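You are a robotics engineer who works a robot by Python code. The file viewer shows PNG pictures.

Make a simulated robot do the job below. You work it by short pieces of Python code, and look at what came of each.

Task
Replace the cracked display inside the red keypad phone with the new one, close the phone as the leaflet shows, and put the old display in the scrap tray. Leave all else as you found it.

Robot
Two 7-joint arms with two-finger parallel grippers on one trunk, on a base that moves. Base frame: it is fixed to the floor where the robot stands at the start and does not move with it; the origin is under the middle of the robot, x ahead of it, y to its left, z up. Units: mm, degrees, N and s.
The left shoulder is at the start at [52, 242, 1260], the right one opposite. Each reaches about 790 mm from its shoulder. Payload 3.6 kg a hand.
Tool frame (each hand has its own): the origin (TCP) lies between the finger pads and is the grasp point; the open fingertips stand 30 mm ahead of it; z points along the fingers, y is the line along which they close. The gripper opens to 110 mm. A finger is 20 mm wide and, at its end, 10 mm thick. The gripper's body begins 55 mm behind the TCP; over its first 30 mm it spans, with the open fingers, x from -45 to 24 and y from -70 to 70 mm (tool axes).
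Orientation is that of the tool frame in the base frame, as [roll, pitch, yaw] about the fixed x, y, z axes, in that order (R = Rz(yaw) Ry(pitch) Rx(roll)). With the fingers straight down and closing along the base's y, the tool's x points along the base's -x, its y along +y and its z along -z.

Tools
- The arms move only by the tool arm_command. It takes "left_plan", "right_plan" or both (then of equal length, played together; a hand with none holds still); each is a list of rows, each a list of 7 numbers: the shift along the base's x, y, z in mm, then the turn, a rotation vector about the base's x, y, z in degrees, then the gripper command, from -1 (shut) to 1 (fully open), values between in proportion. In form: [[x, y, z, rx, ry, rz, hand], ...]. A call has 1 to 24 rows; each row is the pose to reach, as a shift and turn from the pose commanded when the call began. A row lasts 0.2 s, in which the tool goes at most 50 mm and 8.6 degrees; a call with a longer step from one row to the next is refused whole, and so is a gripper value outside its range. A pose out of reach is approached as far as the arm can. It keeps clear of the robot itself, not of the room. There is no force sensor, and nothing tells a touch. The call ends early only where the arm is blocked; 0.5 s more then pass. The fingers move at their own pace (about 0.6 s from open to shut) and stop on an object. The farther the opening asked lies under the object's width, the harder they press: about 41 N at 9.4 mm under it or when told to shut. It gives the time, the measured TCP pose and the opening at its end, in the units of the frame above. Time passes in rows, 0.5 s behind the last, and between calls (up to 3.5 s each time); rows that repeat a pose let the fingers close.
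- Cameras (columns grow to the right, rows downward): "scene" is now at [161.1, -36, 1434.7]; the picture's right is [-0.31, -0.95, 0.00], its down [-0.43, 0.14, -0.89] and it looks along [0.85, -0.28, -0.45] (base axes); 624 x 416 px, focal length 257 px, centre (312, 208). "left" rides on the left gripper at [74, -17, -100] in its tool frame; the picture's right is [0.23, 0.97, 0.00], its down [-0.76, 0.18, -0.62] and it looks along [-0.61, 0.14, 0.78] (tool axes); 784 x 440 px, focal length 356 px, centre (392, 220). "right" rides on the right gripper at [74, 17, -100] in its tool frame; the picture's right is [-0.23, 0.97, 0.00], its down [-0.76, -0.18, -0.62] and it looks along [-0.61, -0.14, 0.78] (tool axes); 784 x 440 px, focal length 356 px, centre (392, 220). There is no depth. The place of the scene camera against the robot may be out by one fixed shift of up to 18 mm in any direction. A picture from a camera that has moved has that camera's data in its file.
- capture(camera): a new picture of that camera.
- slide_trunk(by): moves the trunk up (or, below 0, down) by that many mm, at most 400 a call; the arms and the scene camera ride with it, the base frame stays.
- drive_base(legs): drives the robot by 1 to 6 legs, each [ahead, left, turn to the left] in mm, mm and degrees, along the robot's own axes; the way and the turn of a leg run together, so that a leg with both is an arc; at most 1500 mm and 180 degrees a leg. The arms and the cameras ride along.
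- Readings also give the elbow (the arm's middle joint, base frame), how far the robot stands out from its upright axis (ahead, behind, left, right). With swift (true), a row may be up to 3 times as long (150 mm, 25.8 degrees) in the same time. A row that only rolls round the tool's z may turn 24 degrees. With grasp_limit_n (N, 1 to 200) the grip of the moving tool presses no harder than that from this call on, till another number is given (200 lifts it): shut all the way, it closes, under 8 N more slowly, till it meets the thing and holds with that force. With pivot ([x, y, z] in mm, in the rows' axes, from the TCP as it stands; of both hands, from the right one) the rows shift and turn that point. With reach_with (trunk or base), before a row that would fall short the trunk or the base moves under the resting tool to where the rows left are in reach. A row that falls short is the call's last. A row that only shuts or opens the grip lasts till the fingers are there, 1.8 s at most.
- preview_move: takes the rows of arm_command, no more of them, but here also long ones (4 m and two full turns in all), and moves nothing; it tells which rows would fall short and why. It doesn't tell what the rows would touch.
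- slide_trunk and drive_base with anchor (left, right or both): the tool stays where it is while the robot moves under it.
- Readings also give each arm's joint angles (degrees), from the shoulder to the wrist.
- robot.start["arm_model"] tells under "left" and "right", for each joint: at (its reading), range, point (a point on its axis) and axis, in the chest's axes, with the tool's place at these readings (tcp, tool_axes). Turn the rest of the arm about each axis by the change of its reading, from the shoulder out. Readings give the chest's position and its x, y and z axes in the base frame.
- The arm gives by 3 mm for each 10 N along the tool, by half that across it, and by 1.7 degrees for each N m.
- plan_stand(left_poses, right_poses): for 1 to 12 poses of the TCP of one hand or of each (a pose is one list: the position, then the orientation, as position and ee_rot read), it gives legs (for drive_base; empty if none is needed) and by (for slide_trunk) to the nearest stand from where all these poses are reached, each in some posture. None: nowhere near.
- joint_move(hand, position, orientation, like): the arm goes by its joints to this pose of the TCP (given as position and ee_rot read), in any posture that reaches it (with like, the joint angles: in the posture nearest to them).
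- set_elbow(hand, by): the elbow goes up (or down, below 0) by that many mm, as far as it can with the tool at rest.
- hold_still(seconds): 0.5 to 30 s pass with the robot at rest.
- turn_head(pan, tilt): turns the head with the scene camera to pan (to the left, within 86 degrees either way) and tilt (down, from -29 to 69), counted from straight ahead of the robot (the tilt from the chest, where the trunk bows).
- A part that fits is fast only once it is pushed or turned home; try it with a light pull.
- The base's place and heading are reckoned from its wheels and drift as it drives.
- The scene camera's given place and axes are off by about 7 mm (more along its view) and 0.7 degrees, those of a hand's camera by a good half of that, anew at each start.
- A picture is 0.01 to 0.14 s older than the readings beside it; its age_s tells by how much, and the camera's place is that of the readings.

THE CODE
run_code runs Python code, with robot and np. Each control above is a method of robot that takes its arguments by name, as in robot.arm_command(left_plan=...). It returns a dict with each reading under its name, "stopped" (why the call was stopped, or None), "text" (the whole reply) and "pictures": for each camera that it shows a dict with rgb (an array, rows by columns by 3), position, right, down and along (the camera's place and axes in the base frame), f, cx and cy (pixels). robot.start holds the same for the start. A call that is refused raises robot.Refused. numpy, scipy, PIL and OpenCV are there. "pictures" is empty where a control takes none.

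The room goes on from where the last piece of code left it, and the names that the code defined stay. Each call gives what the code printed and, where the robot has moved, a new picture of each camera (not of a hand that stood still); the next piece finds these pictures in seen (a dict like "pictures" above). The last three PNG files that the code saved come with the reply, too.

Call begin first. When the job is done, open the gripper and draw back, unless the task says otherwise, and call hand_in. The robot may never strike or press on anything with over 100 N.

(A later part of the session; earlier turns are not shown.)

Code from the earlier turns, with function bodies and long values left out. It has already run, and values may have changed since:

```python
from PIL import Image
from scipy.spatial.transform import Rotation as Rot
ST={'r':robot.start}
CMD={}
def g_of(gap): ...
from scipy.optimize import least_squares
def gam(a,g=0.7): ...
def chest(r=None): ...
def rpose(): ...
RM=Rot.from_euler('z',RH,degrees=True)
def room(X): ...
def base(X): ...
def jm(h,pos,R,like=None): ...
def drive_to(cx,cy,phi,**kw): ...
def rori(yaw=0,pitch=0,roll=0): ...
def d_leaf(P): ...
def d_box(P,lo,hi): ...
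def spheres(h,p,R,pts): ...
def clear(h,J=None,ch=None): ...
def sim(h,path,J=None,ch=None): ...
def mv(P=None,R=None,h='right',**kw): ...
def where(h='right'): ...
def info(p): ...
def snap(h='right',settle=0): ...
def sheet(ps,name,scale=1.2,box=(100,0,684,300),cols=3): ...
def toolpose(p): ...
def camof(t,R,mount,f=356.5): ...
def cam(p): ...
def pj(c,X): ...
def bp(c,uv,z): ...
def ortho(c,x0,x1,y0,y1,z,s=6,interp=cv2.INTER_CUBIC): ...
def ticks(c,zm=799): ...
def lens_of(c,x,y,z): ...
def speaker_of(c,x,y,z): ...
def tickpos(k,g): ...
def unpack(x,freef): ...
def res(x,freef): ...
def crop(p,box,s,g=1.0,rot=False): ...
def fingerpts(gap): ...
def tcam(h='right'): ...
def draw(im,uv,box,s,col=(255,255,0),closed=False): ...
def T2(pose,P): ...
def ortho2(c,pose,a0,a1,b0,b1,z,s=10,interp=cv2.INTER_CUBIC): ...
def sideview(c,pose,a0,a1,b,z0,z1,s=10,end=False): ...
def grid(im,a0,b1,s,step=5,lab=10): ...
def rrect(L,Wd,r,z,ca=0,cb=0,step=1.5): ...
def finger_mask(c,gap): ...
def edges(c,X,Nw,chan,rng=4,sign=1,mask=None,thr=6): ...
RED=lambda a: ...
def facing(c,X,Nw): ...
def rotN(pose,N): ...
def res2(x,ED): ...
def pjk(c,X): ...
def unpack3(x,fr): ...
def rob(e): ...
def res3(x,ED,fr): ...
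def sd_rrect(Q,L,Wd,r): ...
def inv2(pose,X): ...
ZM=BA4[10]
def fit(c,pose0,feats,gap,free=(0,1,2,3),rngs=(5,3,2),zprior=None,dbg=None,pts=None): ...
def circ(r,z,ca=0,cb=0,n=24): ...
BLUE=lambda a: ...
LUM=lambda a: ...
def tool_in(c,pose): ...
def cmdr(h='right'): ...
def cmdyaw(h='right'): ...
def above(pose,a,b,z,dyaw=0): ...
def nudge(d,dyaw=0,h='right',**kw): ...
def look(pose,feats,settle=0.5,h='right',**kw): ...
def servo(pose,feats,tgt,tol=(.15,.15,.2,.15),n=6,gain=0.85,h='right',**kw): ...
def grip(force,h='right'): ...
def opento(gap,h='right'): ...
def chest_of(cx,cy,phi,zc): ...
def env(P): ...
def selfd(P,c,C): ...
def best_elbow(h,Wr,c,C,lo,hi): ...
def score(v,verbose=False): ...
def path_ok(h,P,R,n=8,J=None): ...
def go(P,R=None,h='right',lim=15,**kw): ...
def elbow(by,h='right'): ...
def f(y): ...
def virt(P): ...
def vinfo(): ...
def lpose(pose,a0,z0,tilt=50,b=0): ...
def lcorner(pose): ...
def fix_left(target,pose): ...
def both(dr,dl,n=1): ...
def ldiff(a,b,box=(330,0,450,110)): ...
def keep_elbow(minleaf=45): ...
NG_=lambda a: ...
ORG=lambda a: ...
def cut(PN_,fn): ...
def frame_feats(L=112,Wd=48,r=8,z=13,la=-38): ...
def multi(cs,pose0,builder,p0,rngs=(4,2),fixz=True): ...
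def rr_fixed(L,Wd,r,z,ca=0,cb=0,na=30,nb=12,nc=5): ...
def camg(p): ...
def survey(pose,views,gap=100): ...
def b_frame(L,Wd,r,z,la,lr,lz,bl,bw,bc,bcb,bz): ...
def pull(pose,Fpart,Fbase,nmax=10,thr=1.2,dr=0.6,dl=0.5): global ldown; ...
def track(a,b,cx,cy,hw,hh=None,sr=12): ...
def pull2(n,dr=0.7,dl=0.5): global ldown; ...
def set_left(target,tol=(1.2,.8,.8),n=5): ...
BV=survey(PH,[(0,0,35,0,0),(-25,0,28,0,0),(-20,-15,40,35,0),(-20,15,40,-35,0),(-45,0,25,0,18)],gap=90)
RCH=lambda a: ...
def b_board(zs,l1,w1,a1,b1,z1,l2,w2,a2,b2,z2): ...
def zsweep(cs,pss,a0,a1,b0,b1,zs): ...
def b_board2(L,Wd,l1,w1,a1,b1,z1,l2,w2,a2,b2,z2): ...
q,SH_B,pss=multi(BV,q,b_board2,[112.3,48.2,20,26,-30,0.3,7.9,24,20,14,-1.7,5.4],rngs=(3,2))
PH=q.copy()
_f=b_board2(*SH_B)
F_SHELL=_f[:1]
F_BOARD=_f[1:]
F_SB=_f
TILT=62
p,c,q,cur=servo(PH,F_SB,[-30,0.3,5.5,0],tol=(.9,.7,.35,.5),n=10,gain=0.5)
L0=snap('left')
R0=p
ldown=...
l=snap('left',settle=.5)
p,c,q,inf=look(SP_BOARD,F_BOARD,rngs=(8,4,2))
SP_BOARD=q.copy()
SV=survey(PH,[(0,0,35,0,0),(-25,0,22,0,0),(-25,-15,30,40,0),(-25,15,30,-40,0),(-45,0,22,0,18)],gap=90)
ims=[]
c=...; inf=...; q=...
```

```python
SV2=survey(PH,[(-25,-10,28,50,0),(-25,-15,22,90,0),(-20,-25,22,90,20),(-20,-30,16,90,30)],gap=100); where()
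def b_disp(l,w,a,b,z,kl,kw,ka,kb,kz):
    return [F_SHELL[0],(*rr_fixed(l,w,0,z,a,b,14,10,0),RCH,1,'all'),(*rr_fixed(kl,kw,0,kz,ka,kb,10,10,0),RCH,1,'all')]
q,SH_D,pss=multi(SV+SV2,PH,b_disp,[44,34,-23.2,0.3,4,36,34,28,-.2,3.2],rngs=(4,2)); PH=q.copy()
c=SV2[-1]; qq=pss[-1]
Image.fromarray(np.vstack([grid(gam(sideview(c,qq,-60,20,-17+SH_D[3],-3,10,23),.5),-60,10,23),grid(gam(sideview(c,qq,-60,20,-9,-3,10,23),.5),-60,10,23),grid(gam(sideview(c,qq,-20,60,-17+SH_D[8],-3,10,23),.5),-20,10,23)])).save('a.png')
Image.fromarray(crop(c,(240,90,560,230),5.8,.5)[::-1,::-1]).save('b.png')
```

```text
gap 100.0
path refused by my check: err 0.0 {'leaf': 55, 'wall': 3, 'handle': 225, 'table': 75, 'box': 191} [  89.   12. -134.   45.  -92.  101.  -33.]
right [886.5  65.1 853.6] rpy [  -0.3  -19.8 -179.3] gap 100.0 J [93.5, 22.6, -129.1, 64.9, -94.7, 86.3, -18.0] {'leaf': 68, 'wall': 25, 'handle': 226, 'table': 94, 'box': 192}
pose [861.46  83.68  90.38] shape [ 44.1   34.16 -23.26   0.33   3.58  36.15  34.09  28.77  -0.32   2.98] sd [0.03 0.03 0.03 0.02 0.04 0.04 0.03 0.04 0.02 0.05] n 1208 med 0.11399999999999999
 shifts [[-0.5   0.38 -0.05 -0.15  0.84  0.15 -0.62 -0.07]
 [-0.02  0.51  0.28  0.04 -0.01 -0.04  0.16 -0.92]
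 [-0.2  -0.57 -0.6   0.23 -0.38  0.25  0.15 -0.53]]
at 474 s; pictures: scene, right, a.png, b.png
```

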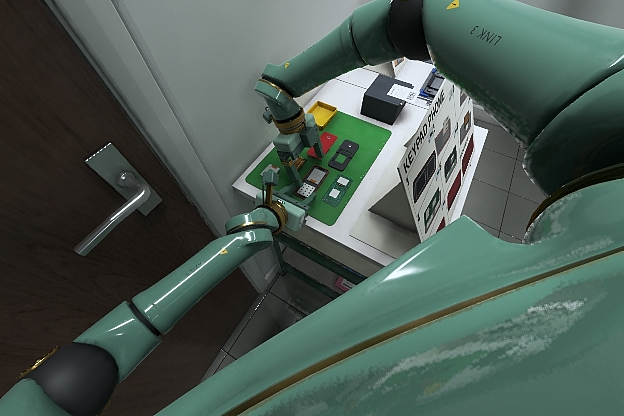

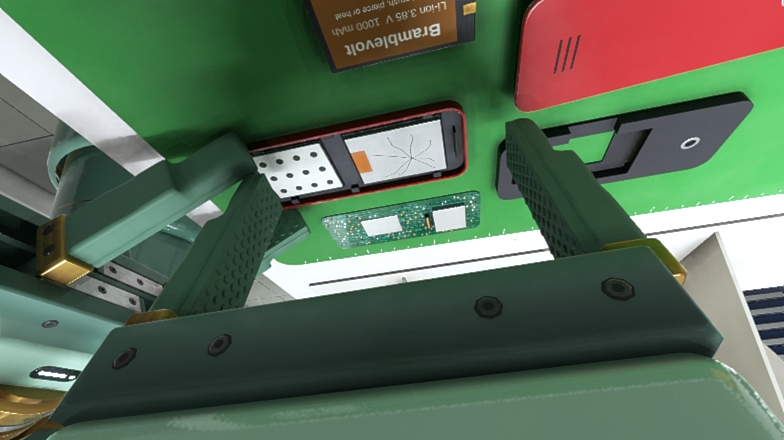

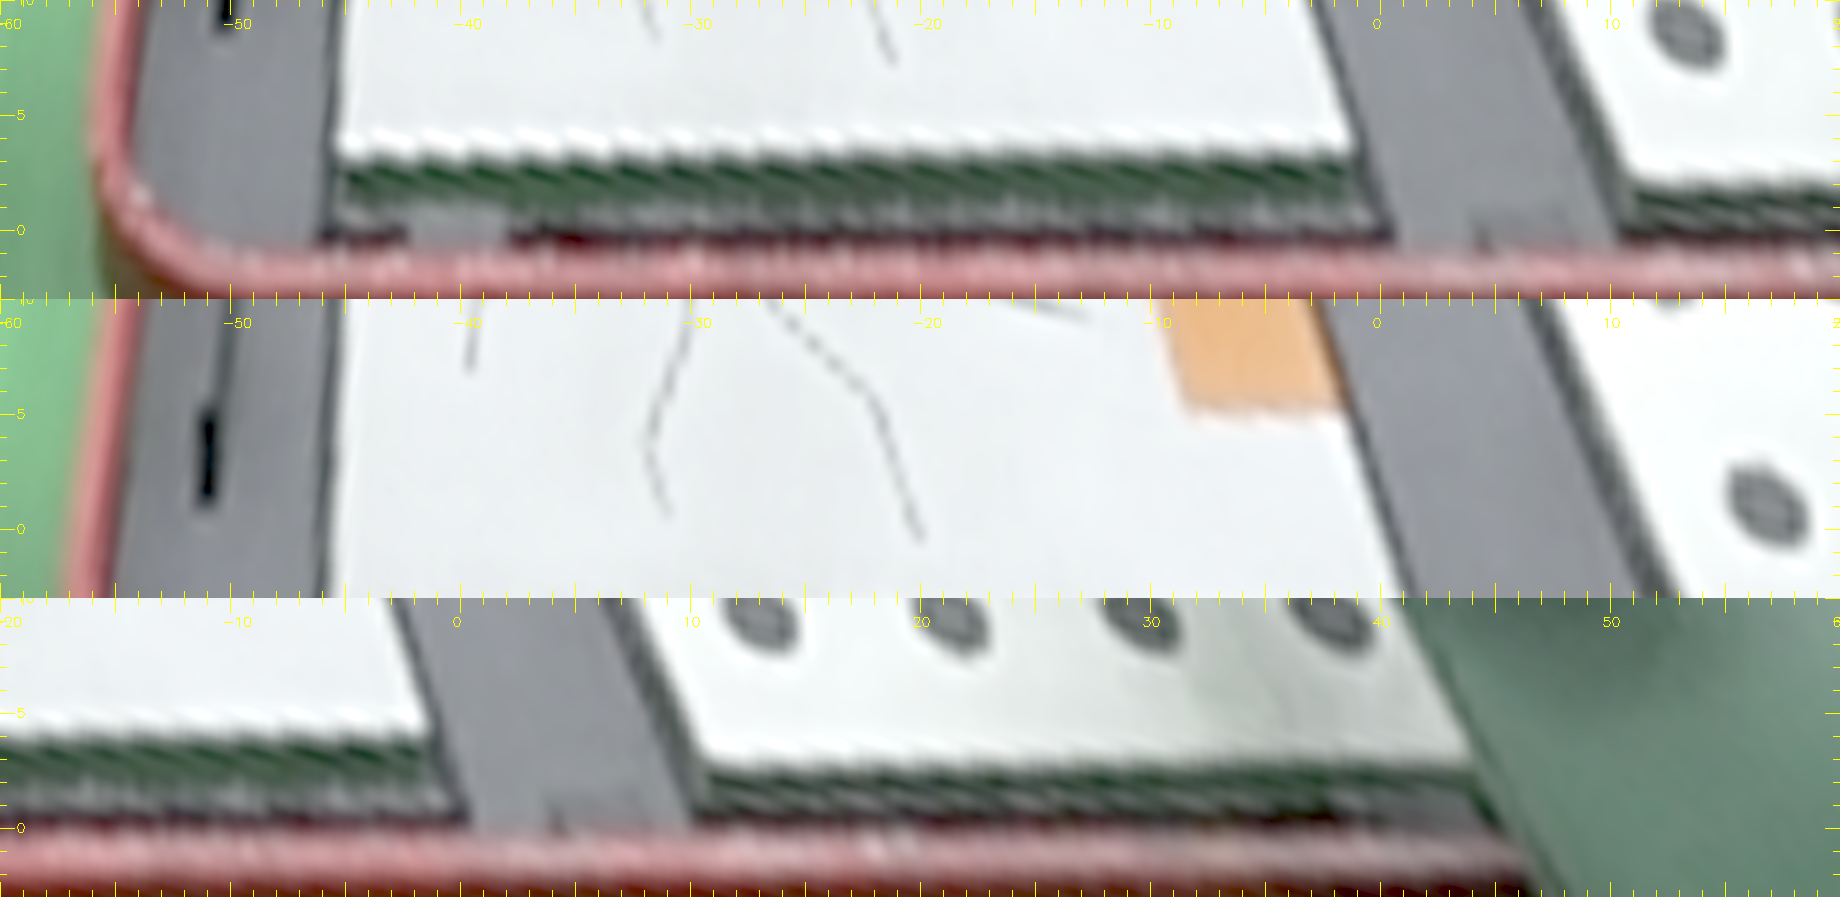

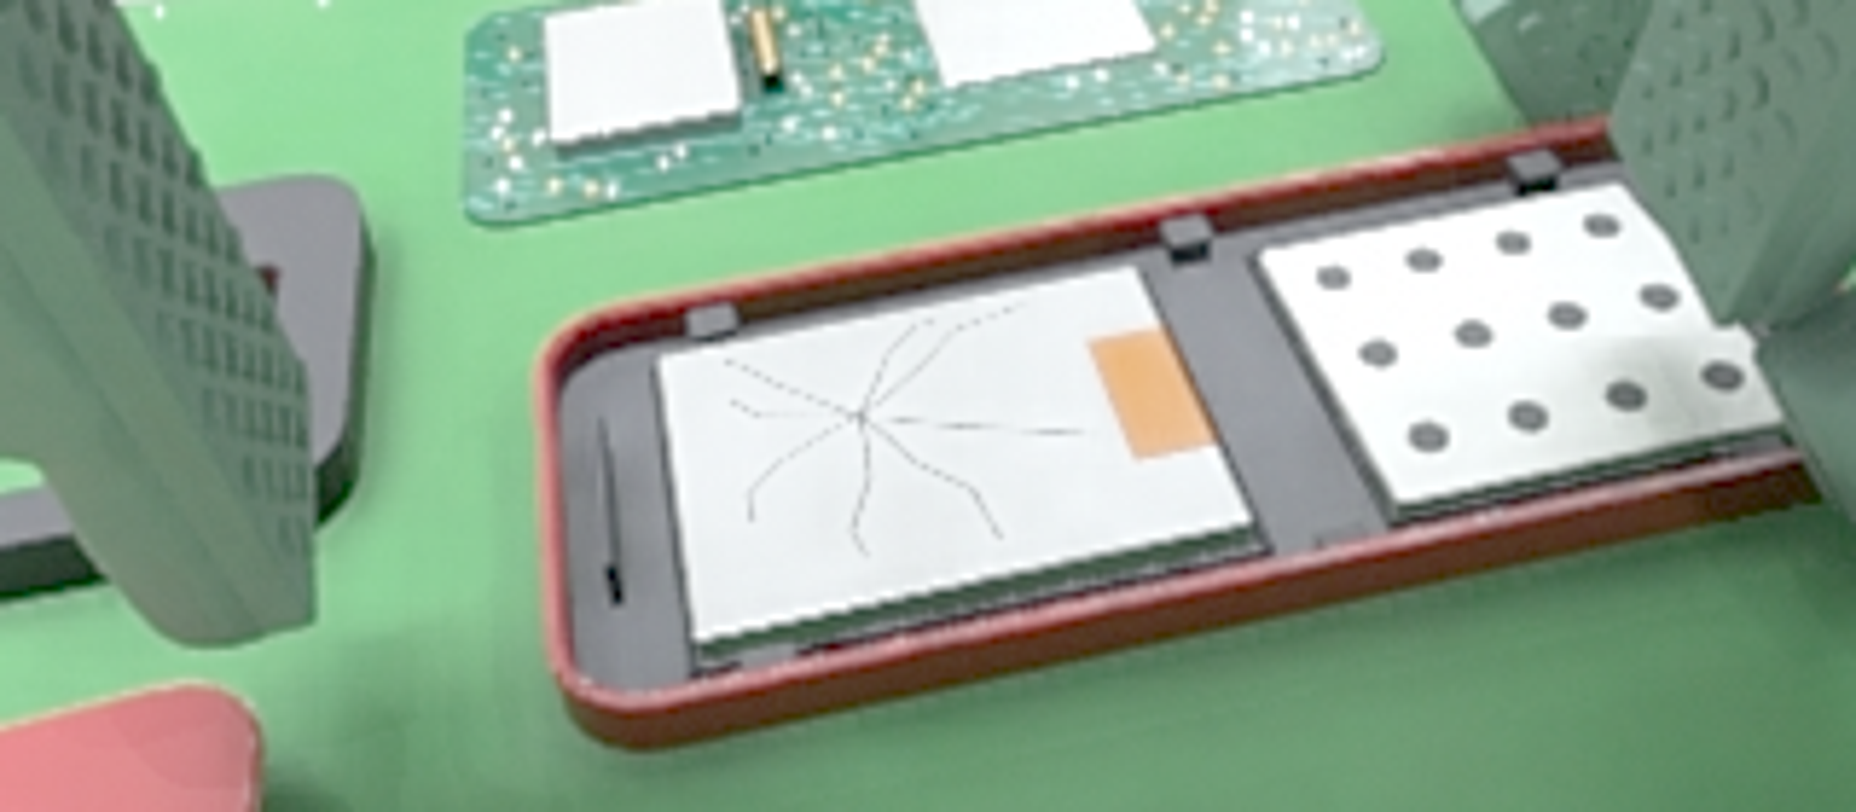

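```python
_f=b_disp(*SH_D); F_DISP=_f[1:2]; F_KEY=_f[2:]; F_SD=_f
go(T2(PH,[-28.5,-8,55]),rori(PH[3]+90)); opento(58.5); keep_elbow()
TILT=64
opento(58,'left'); nudge([0,0,12],h='left',step=4); opento(44,'left')
go(*lpose(PH,30,13,TILT),h='left',step=8); print(lcorner(PH))
go(*above(PH,-28.5,0,8,90),step=6); keep_elbow()
p,c,q,cur=servo(PH,F_SD,[-28.5,0,6.5,90],tol=(.35,.8,1,.4),n=10,gain=0.5); where()
PH[[0,1,3]]=q[[0,1,3]]
Image.fromarray(crop(p,(240,70,560,240),5.5,.6)[::-1,::-1]).save('a.png')
```

```text
gap 58.4
gap 58.6
gap 46.5
[30.67  1.1  13.87]
right [862.   56.  840.3] rpy [  -0.3   -0.2 -179.7] gap 58.4 J [103.7, 31.5, -144.3, 87.9, -89.7, 47.2, 6.4] {'leaf': 73, 'wall': 79, 'handle': 252, 'table': 90, 'box': 182}
elbow [ 671.5   18.1 1243.3]
  at [-26.51  -0.49   7.43  89.88  -0.23  -0.18] 93 0.12
  at [-27.33   0.15   6.82  89.85  -0.25  -0.16] 96 0.13
  at [-28.26   0.13   6.82  89.85  -0.21  -0.21] 97 0.12
right [862.   55.7 839.4] rpy [  -0.3   -0.2 -179.7] gap 58.4 J [102.8, 32.4, -142.9, 87.6, -91.1, 48.4, 6.0] {'leaf': 70, 'wall': 80, 'handle': 254, 'table': 89, 'box': 180}
at 489 s; pictures: scene, right, left, a.png
```

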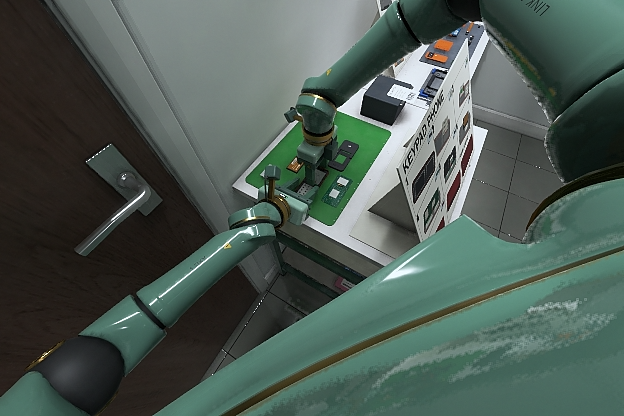

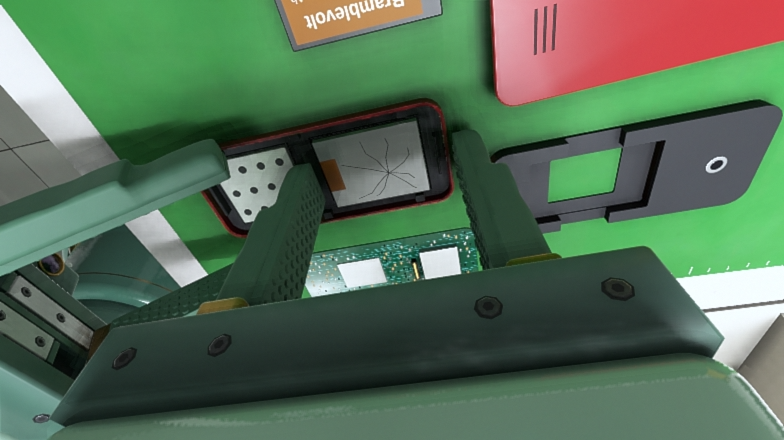

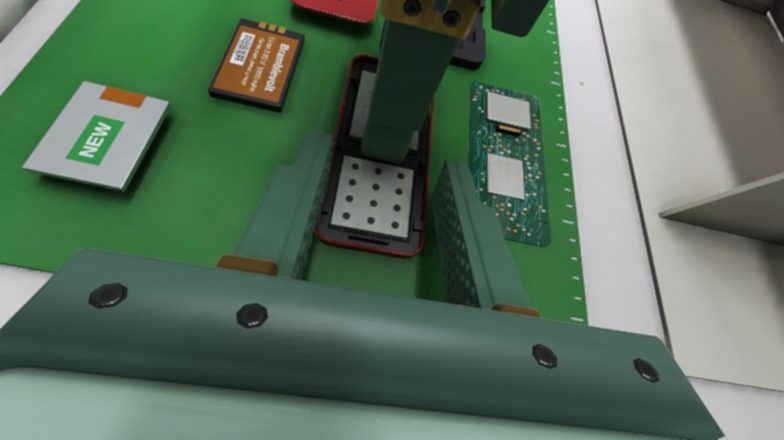

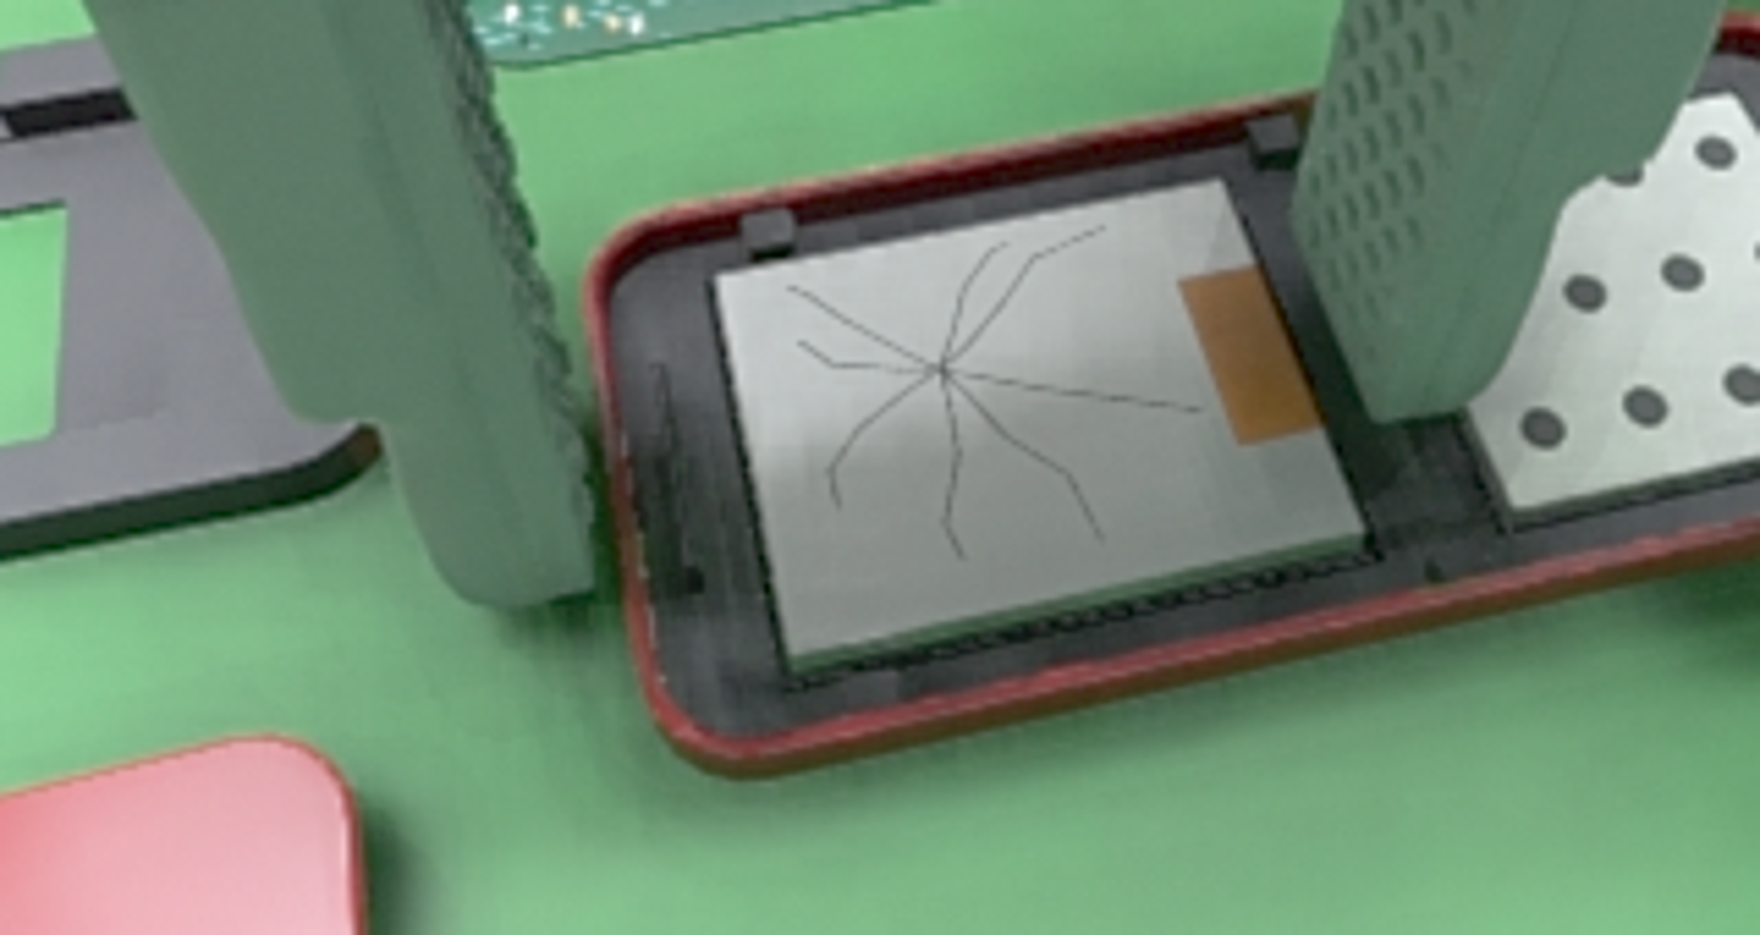

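```python
opento(57.5)
p,c,q,cur=servo(PH,F_SD,[-28.9,0,4.8,90],tol=(.35,.8,.7,.4),n=10,gain=0.5)
nudge([0,0,2.2-cur[2]],step=1)
p,c,q,cur=servo(PH,F_SD,[-28.9,0,2.25,90],tol=(.7,1,.3,.5),n=8,gain=0.5)
assert cur[2]<2.8
grip(2)
p,c,q,inf=look(PH,F_SD); print(tool_in(c,q),q-PH,inf)
Image.fromarray(crop(p,(240,70,560,240),5.5,.6)[::-1,::-1]).save('a.png')
```

```text
gap 58.4
  at [-28.26   0.14   6.82  89.87  -0.21  -0.21] 96 0.13
  at [-28.29   0.17   6.1   89.87  -0.21  -0.18] 97 0.13
  at [-28.04   0.11   6.25  90.42  -0.2   -0.23] 97 0.13
  at [-28.47  -0.29   5.65  89.9   -0.19  -0.27] 98 0.12
  at [-28.69   0.59   4.09  89.9   -0.25  -0.32] 93 0.13
  at [-29.09   0.37   4.5   89.9   -0.24  -0.32] 99 0.12
  at [-29.91   0.09   2.31  89.89  -0.25  -0.32] 99 0.12
  at [-29.39   0.01   2.25  89.87  -0.26  -0.24] 99 0.12
gap 54.3
[-28.63  -0.05   2.05  90.    -0.31  -0.09] [ 0.32 -1.15  0.05  0.2 ] {'n': 87, 'rms': 0.13, 'sd': array([0.1 , 0.08, 0.15, 0.1 ])}
at 505 s; pictures: scene, right, a.png
```

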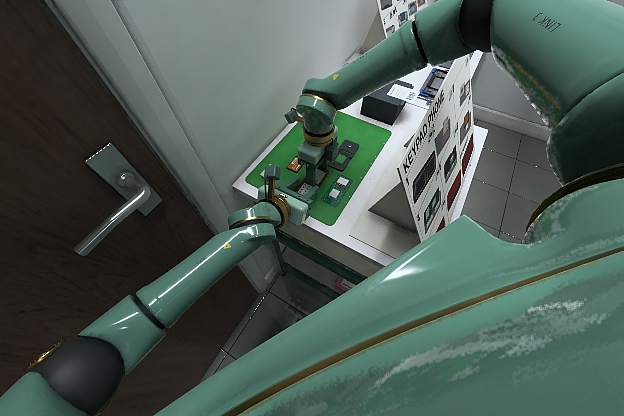

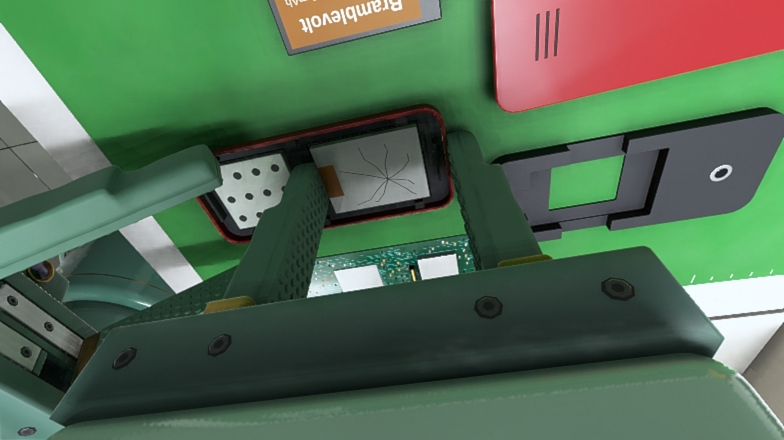

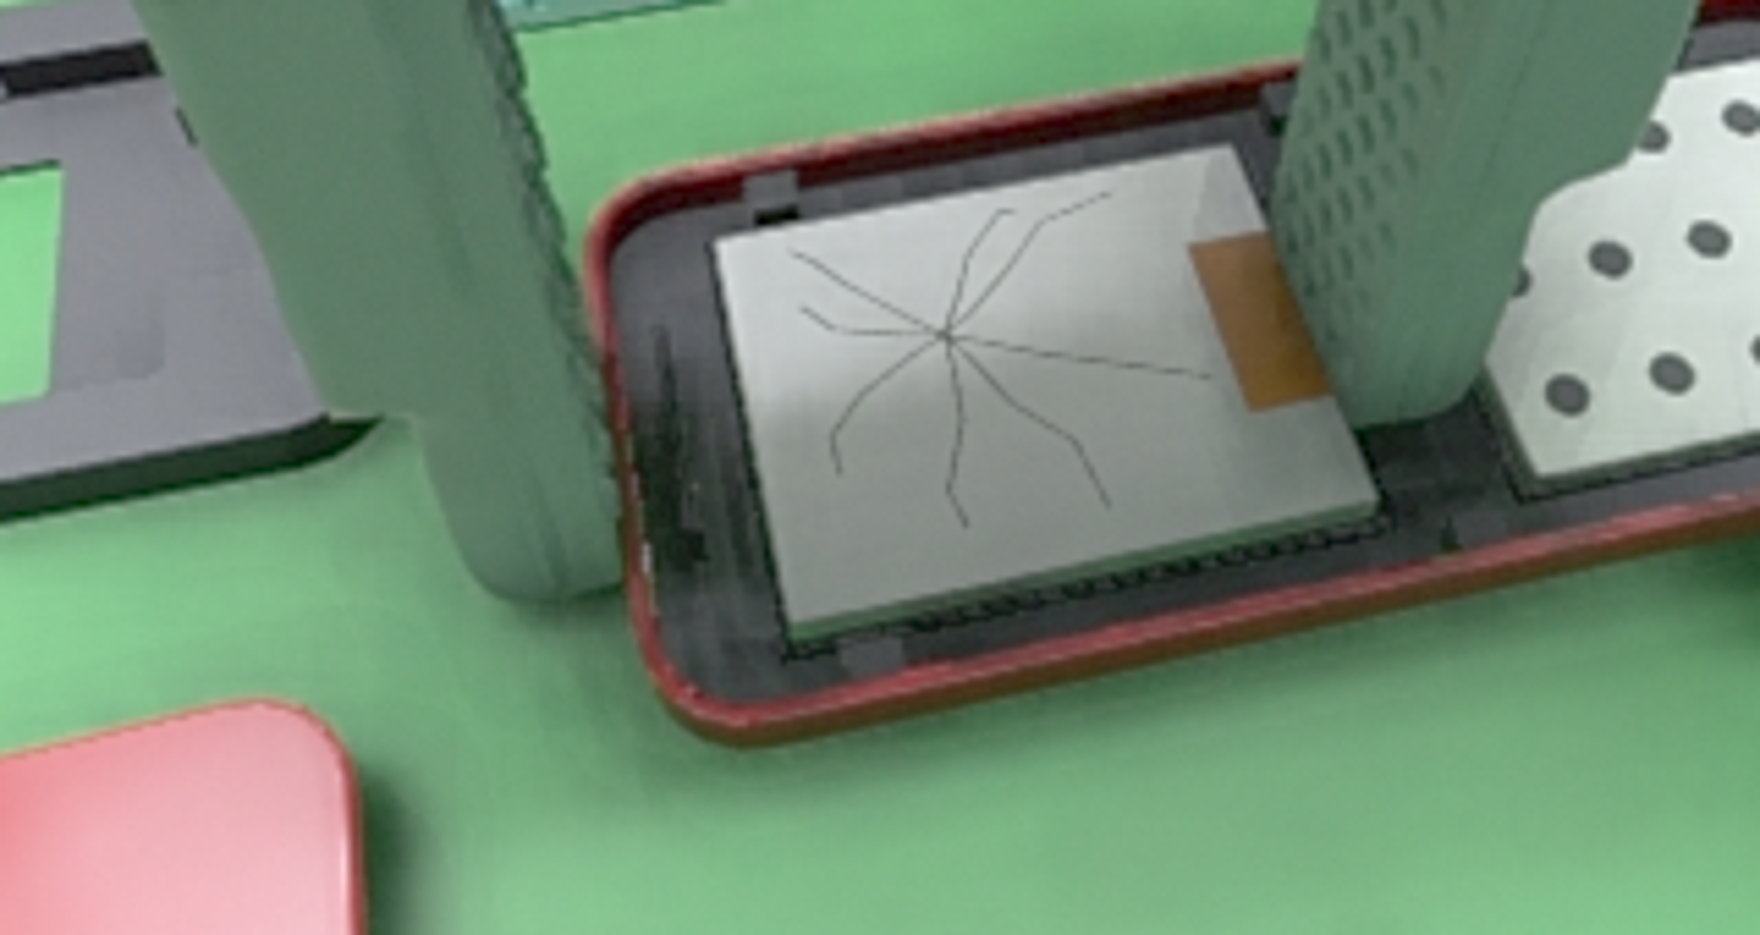

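```python
PH[[0,1,3]]=q[[0,1,3]]
P0=cmdr().copy(); R0c=RM.inv()*CMD['right'][1]
PIV=P0+rotN(PH,[-27.15,0,-30]); AX=-rotN(PH,[0,1,0])
print(Rot.from_rotvec(AX*5,degrees=True).apply(rotN(PH,[1,0,0])))
def pivot_to(beta,**kw):
    Q=Rot.from_rotvec(AX*beta,degrees=True); return mv(PIV+Q.apply(P0-PIV)+[0,0,0.15*beta],RM*Q*R0c,step=1.0,astep=0.8,**kw)
def state():
    p=snap(settle=.5); c=camg(p); qk,ik_=fit(c,PH,F_KEY+F_SHELL,p['gap'],rngs=(8,4,2)); print('gap',p['gap'],'shell',qk-PH,ik_['rms'],ik_['n']); return p
pivot_to(2); p1=state(); pivot_to(4); p2=state(); l=snap('left')
Image.fromarray(np.vstack([crop(a,(200,70,560,250),4.5,.6)[::-1,::-1] for a in (p1,p2)])).save('a.png')
```

```text
[-0.01  1.    0.09]
gap 54.4 shell [-1.18  0.57 -0.27 -0.39] 0.13 48
gap 54.4 shell [-0.55  0.61 -0.45 -0.55] 0.12 46
at 511 s; pictures: scene, right, a.png
```

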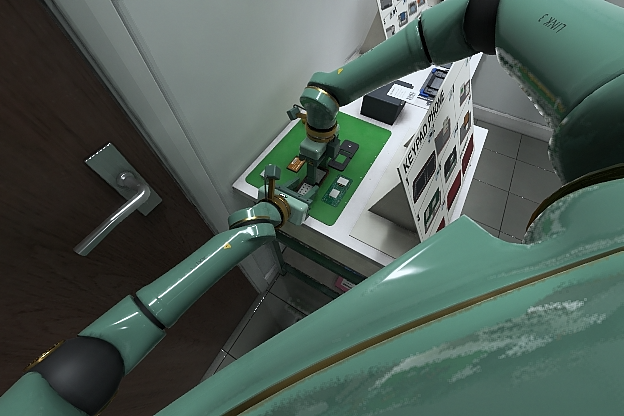

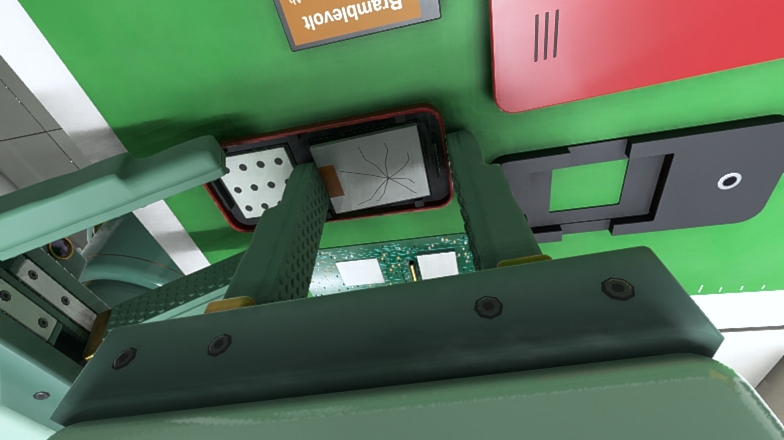

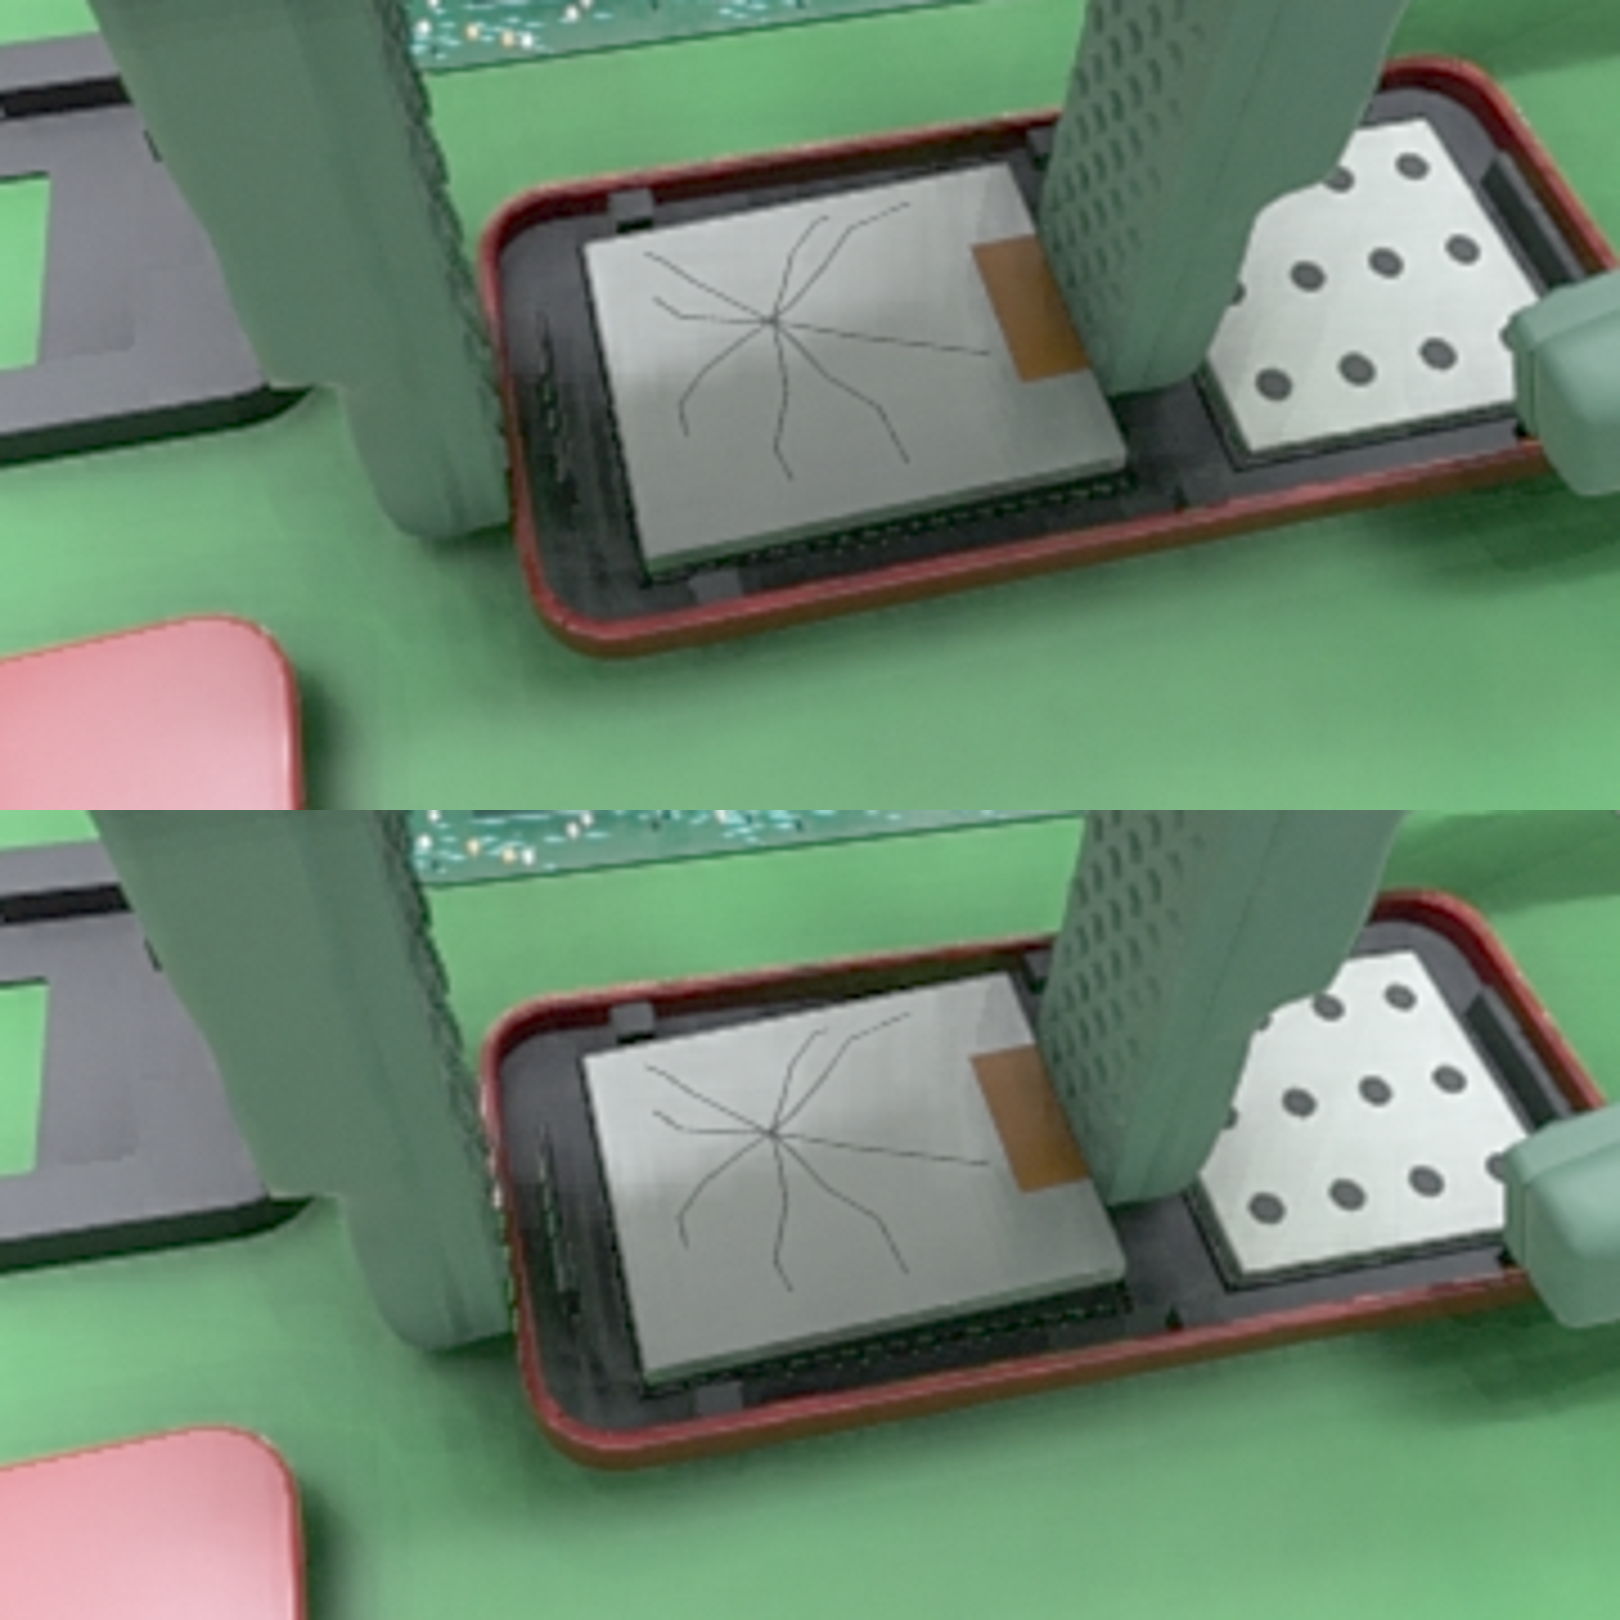

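```python
pivot_to(7); p1=state(); pivot_to(10); p2=state(); where()
def fit6(c,pose0,rv0,P,N,chan,sign,gap,rngs=(5,3,2),ctr=None,freerot=(0,1,2)):
    """rigid fit with tilt; returns R (room), t so that X=R@(P-ctr)+t"""
    ctr=P.mean(0) if ctr is None else np.array(ctr,float); R=Rot.from_rotvec(rv0,degrees=True)*Rot.from_euler('z',pose0[3],degrees=True); t=T2(pose0,ctr); m=finger_mask(c,gap); m=np.minimum(m,c.get('mask',m))
    for rg in rngs:
        E,n,ok,st=edges(c,R.apply(P-ctr)+t,R.apply(N),chan,rg,sign,m)
        def ap(d):
            w=np.zeros(3); w[list(freerot)]=d[3:]; return R*Rot.from_rotvec(w,degrees=True),t+d[:3]
        def f(d):
            R_,t_=ap(d); return ((pj(c,R_.apply(P[ok]-ctr)+t_)-E[ok])*n[ok]).sum(1)
        s=least_squares(f,np.zeros(3+len(freerot)),loss='cauchy',f_scale=.4); R,t=ap(s.x)
    return R,t,dict(n=int(ok.sum()),rms=round(float(np.median(abs(s.fun))),2))
c=camg(p2); P,N=F_DISP[0][:2]
R_,t_,inf=fit6(c,PH+[0,0,5,0],AX*10.5,P,N,RCH,1,c['gap'],ctr=[-23.26,.33,3.58]); print(inv2(PH,t_),(Rot.from_euler('z',-PH[3],degrees=True)*R_).as_euler('xyz',degrees=True),inf)
print('top corners',inv2(PH,R_.apply([[22,17,0],[22,-17,0],[-22,17,0],[-22,-17,0]])+t_))
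Image.fromarray(crop(p2,(200,70,560,250),4.5,.6)[::-1,::-1]).save('a.png')
```

```text
gap 54.1 shell [-0.78  0.44 -0.63 -0.86] 0.13 46
gap 53.7 shell [-1.03  1.31 -0.52 -0.99] 0.14 47
right [862.   48.5 841.2] rpy [ -10.1    0.2 -179.3] gap 53.7 J [91.7, 42.2, -122.6, 81.6, -92.3, 61.8, -13.3] {'leaf': 33, 'wall': 81, 'handle': 275, 'table': 79, 'box': 161}
[-23.31   0.41  10.09] [ -0.4  -12.96   0.01] {'n': 37, 'rms': 0.09}
top corners [[ -1.84  17.41  14.91]
 [ -1.89 -16.59  15.14]
 [-44.72  17.4    5.05]
 [-44.77 -16.6    5.27]]
at 517 s; pictures: scene, right, a.png
```

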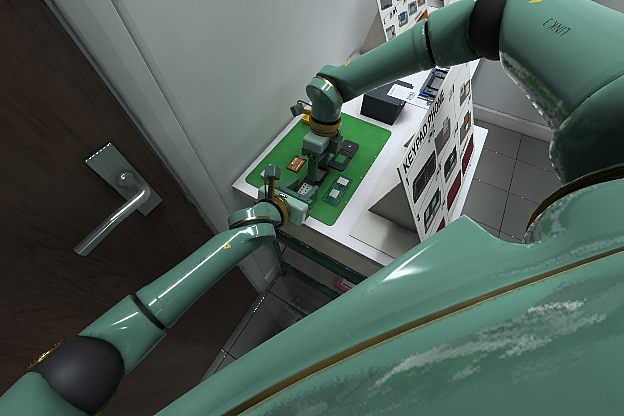

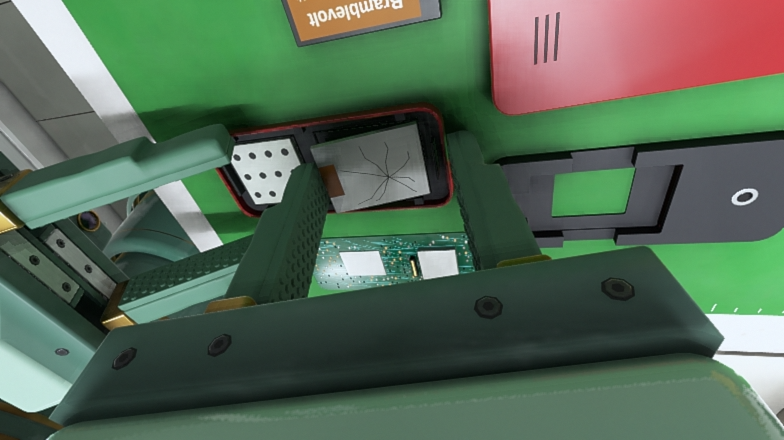

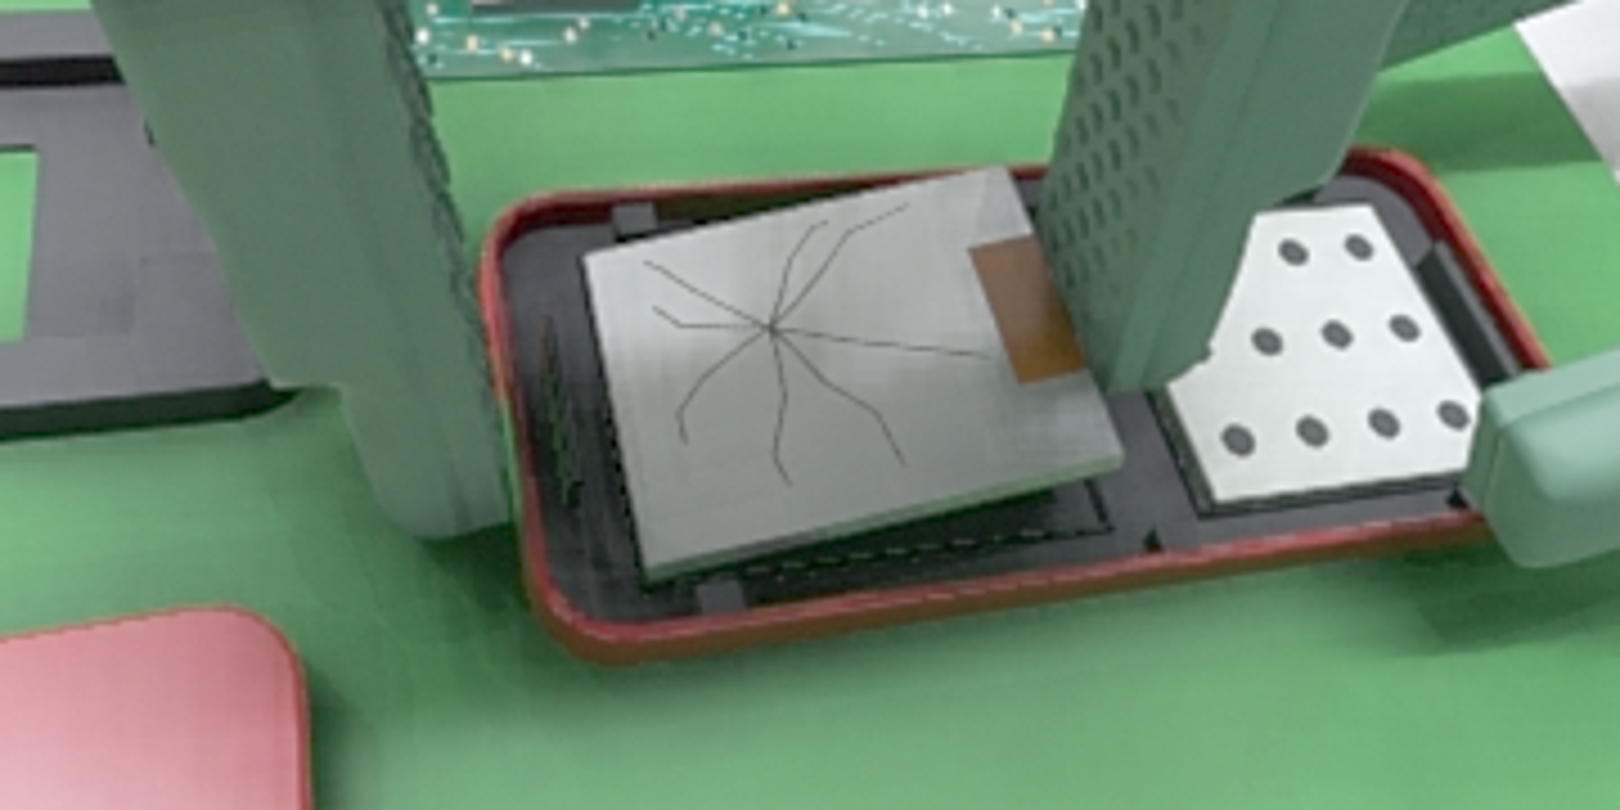

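```python
nudge(rotN(PH,np.array([5,0.4,12])-lcorner(PH)),h='left',step=6); print(lcorner(PH))
nudge(rotN(PH,np.array([-13,0.4,10.5])-lcorner(PH)),h='left',step=4); print(lcorner(PH),ST['r']['stopped'])
set_left([-14,0.2,8.4],tol=(1.5,.6,.7),n=6); where('left')
p=snap(settle=.5); l=snap('left')
Image.fromarray(np.hstack([crop(p,(200,70,500,270),3.6,.6)[::-1,::-1],crop(l,(280,50,500,250),3.6,.6)])).save('a.png')
```

```text
[ 3.93  0.35 13.17]
[-13.9   -0.62   9.47] None
left corner [-13.5    0.99   8.57]
left [860.3  91.7 834.2] rpy [ 0.  63.9 90.6] gap 44.2 J [48.5, -10.1, -83.1, 54.7, 17.9, -15.5, -145.3] {'leaf': 67, 'wall': 106, 'handle': 49, 'table': 17, 'box': 329}
at 525 s; pictures: scene, left, a.png
```

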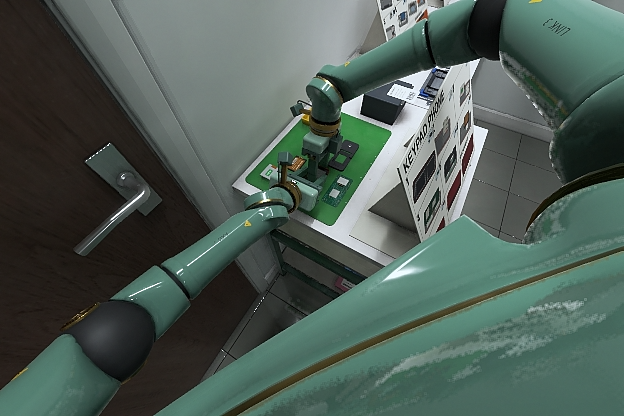

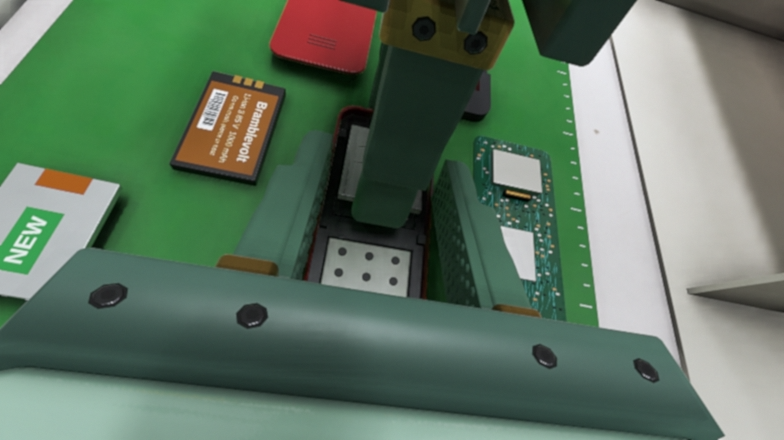

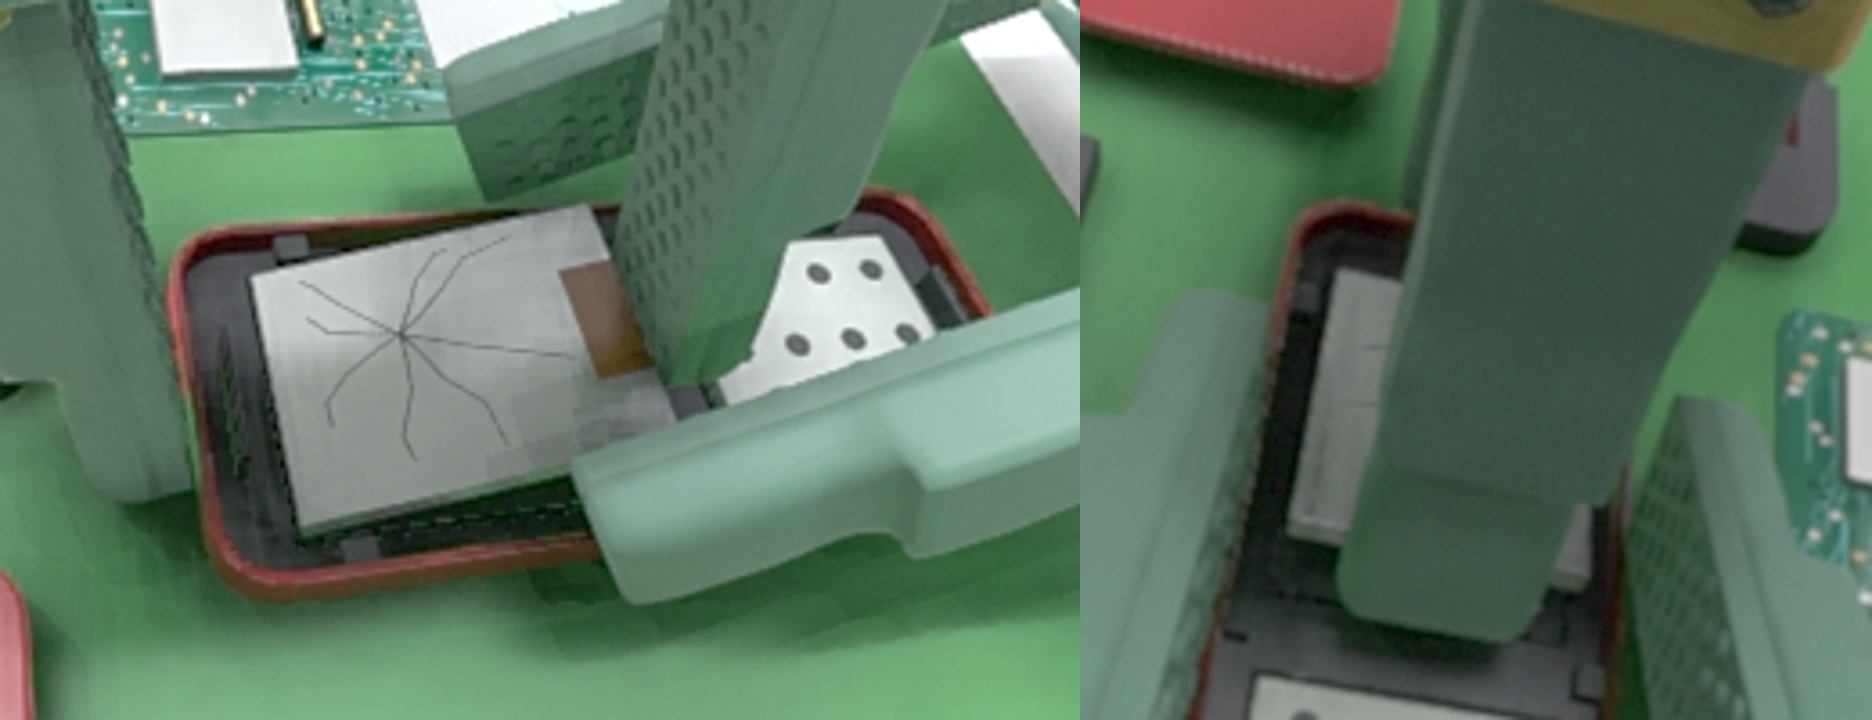

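```python
c=camg(p)
for z in (7,8.5,10): print('far finger corner',inv2(PH,bp(c,[364.2,214.7],ZM+z)))
g=grip(6,'left')
assert 32.5<g<35
p1=snap(settle=.5)
opento(58)
Rt=RM.inv()*CMD['right'][1]
nudge(-Rt.apply([0,0,8]),step=2); p2=snap(settle=.5); nudge(-Rt.apply([0,0,30]),step=8)
l=snap('left',settle=.5); print(ST['r']['left_finger_gap'])
Image.fromarray(np.hstack([crop(a,(200,70,500,270),3,.6)[::-1,::-1] for a in (p1,p2)])).save('a.png')
```

```text
far finger corner [-11.16  25.42   7.  ]
far finger corner [-11.86  24.25   8.5 ]
far finger corner [-12.56  23.08  10.  ]
gap 33.5
gap 56.4
33.5
at 535 s; pictures: scene, right, left, a.png
```

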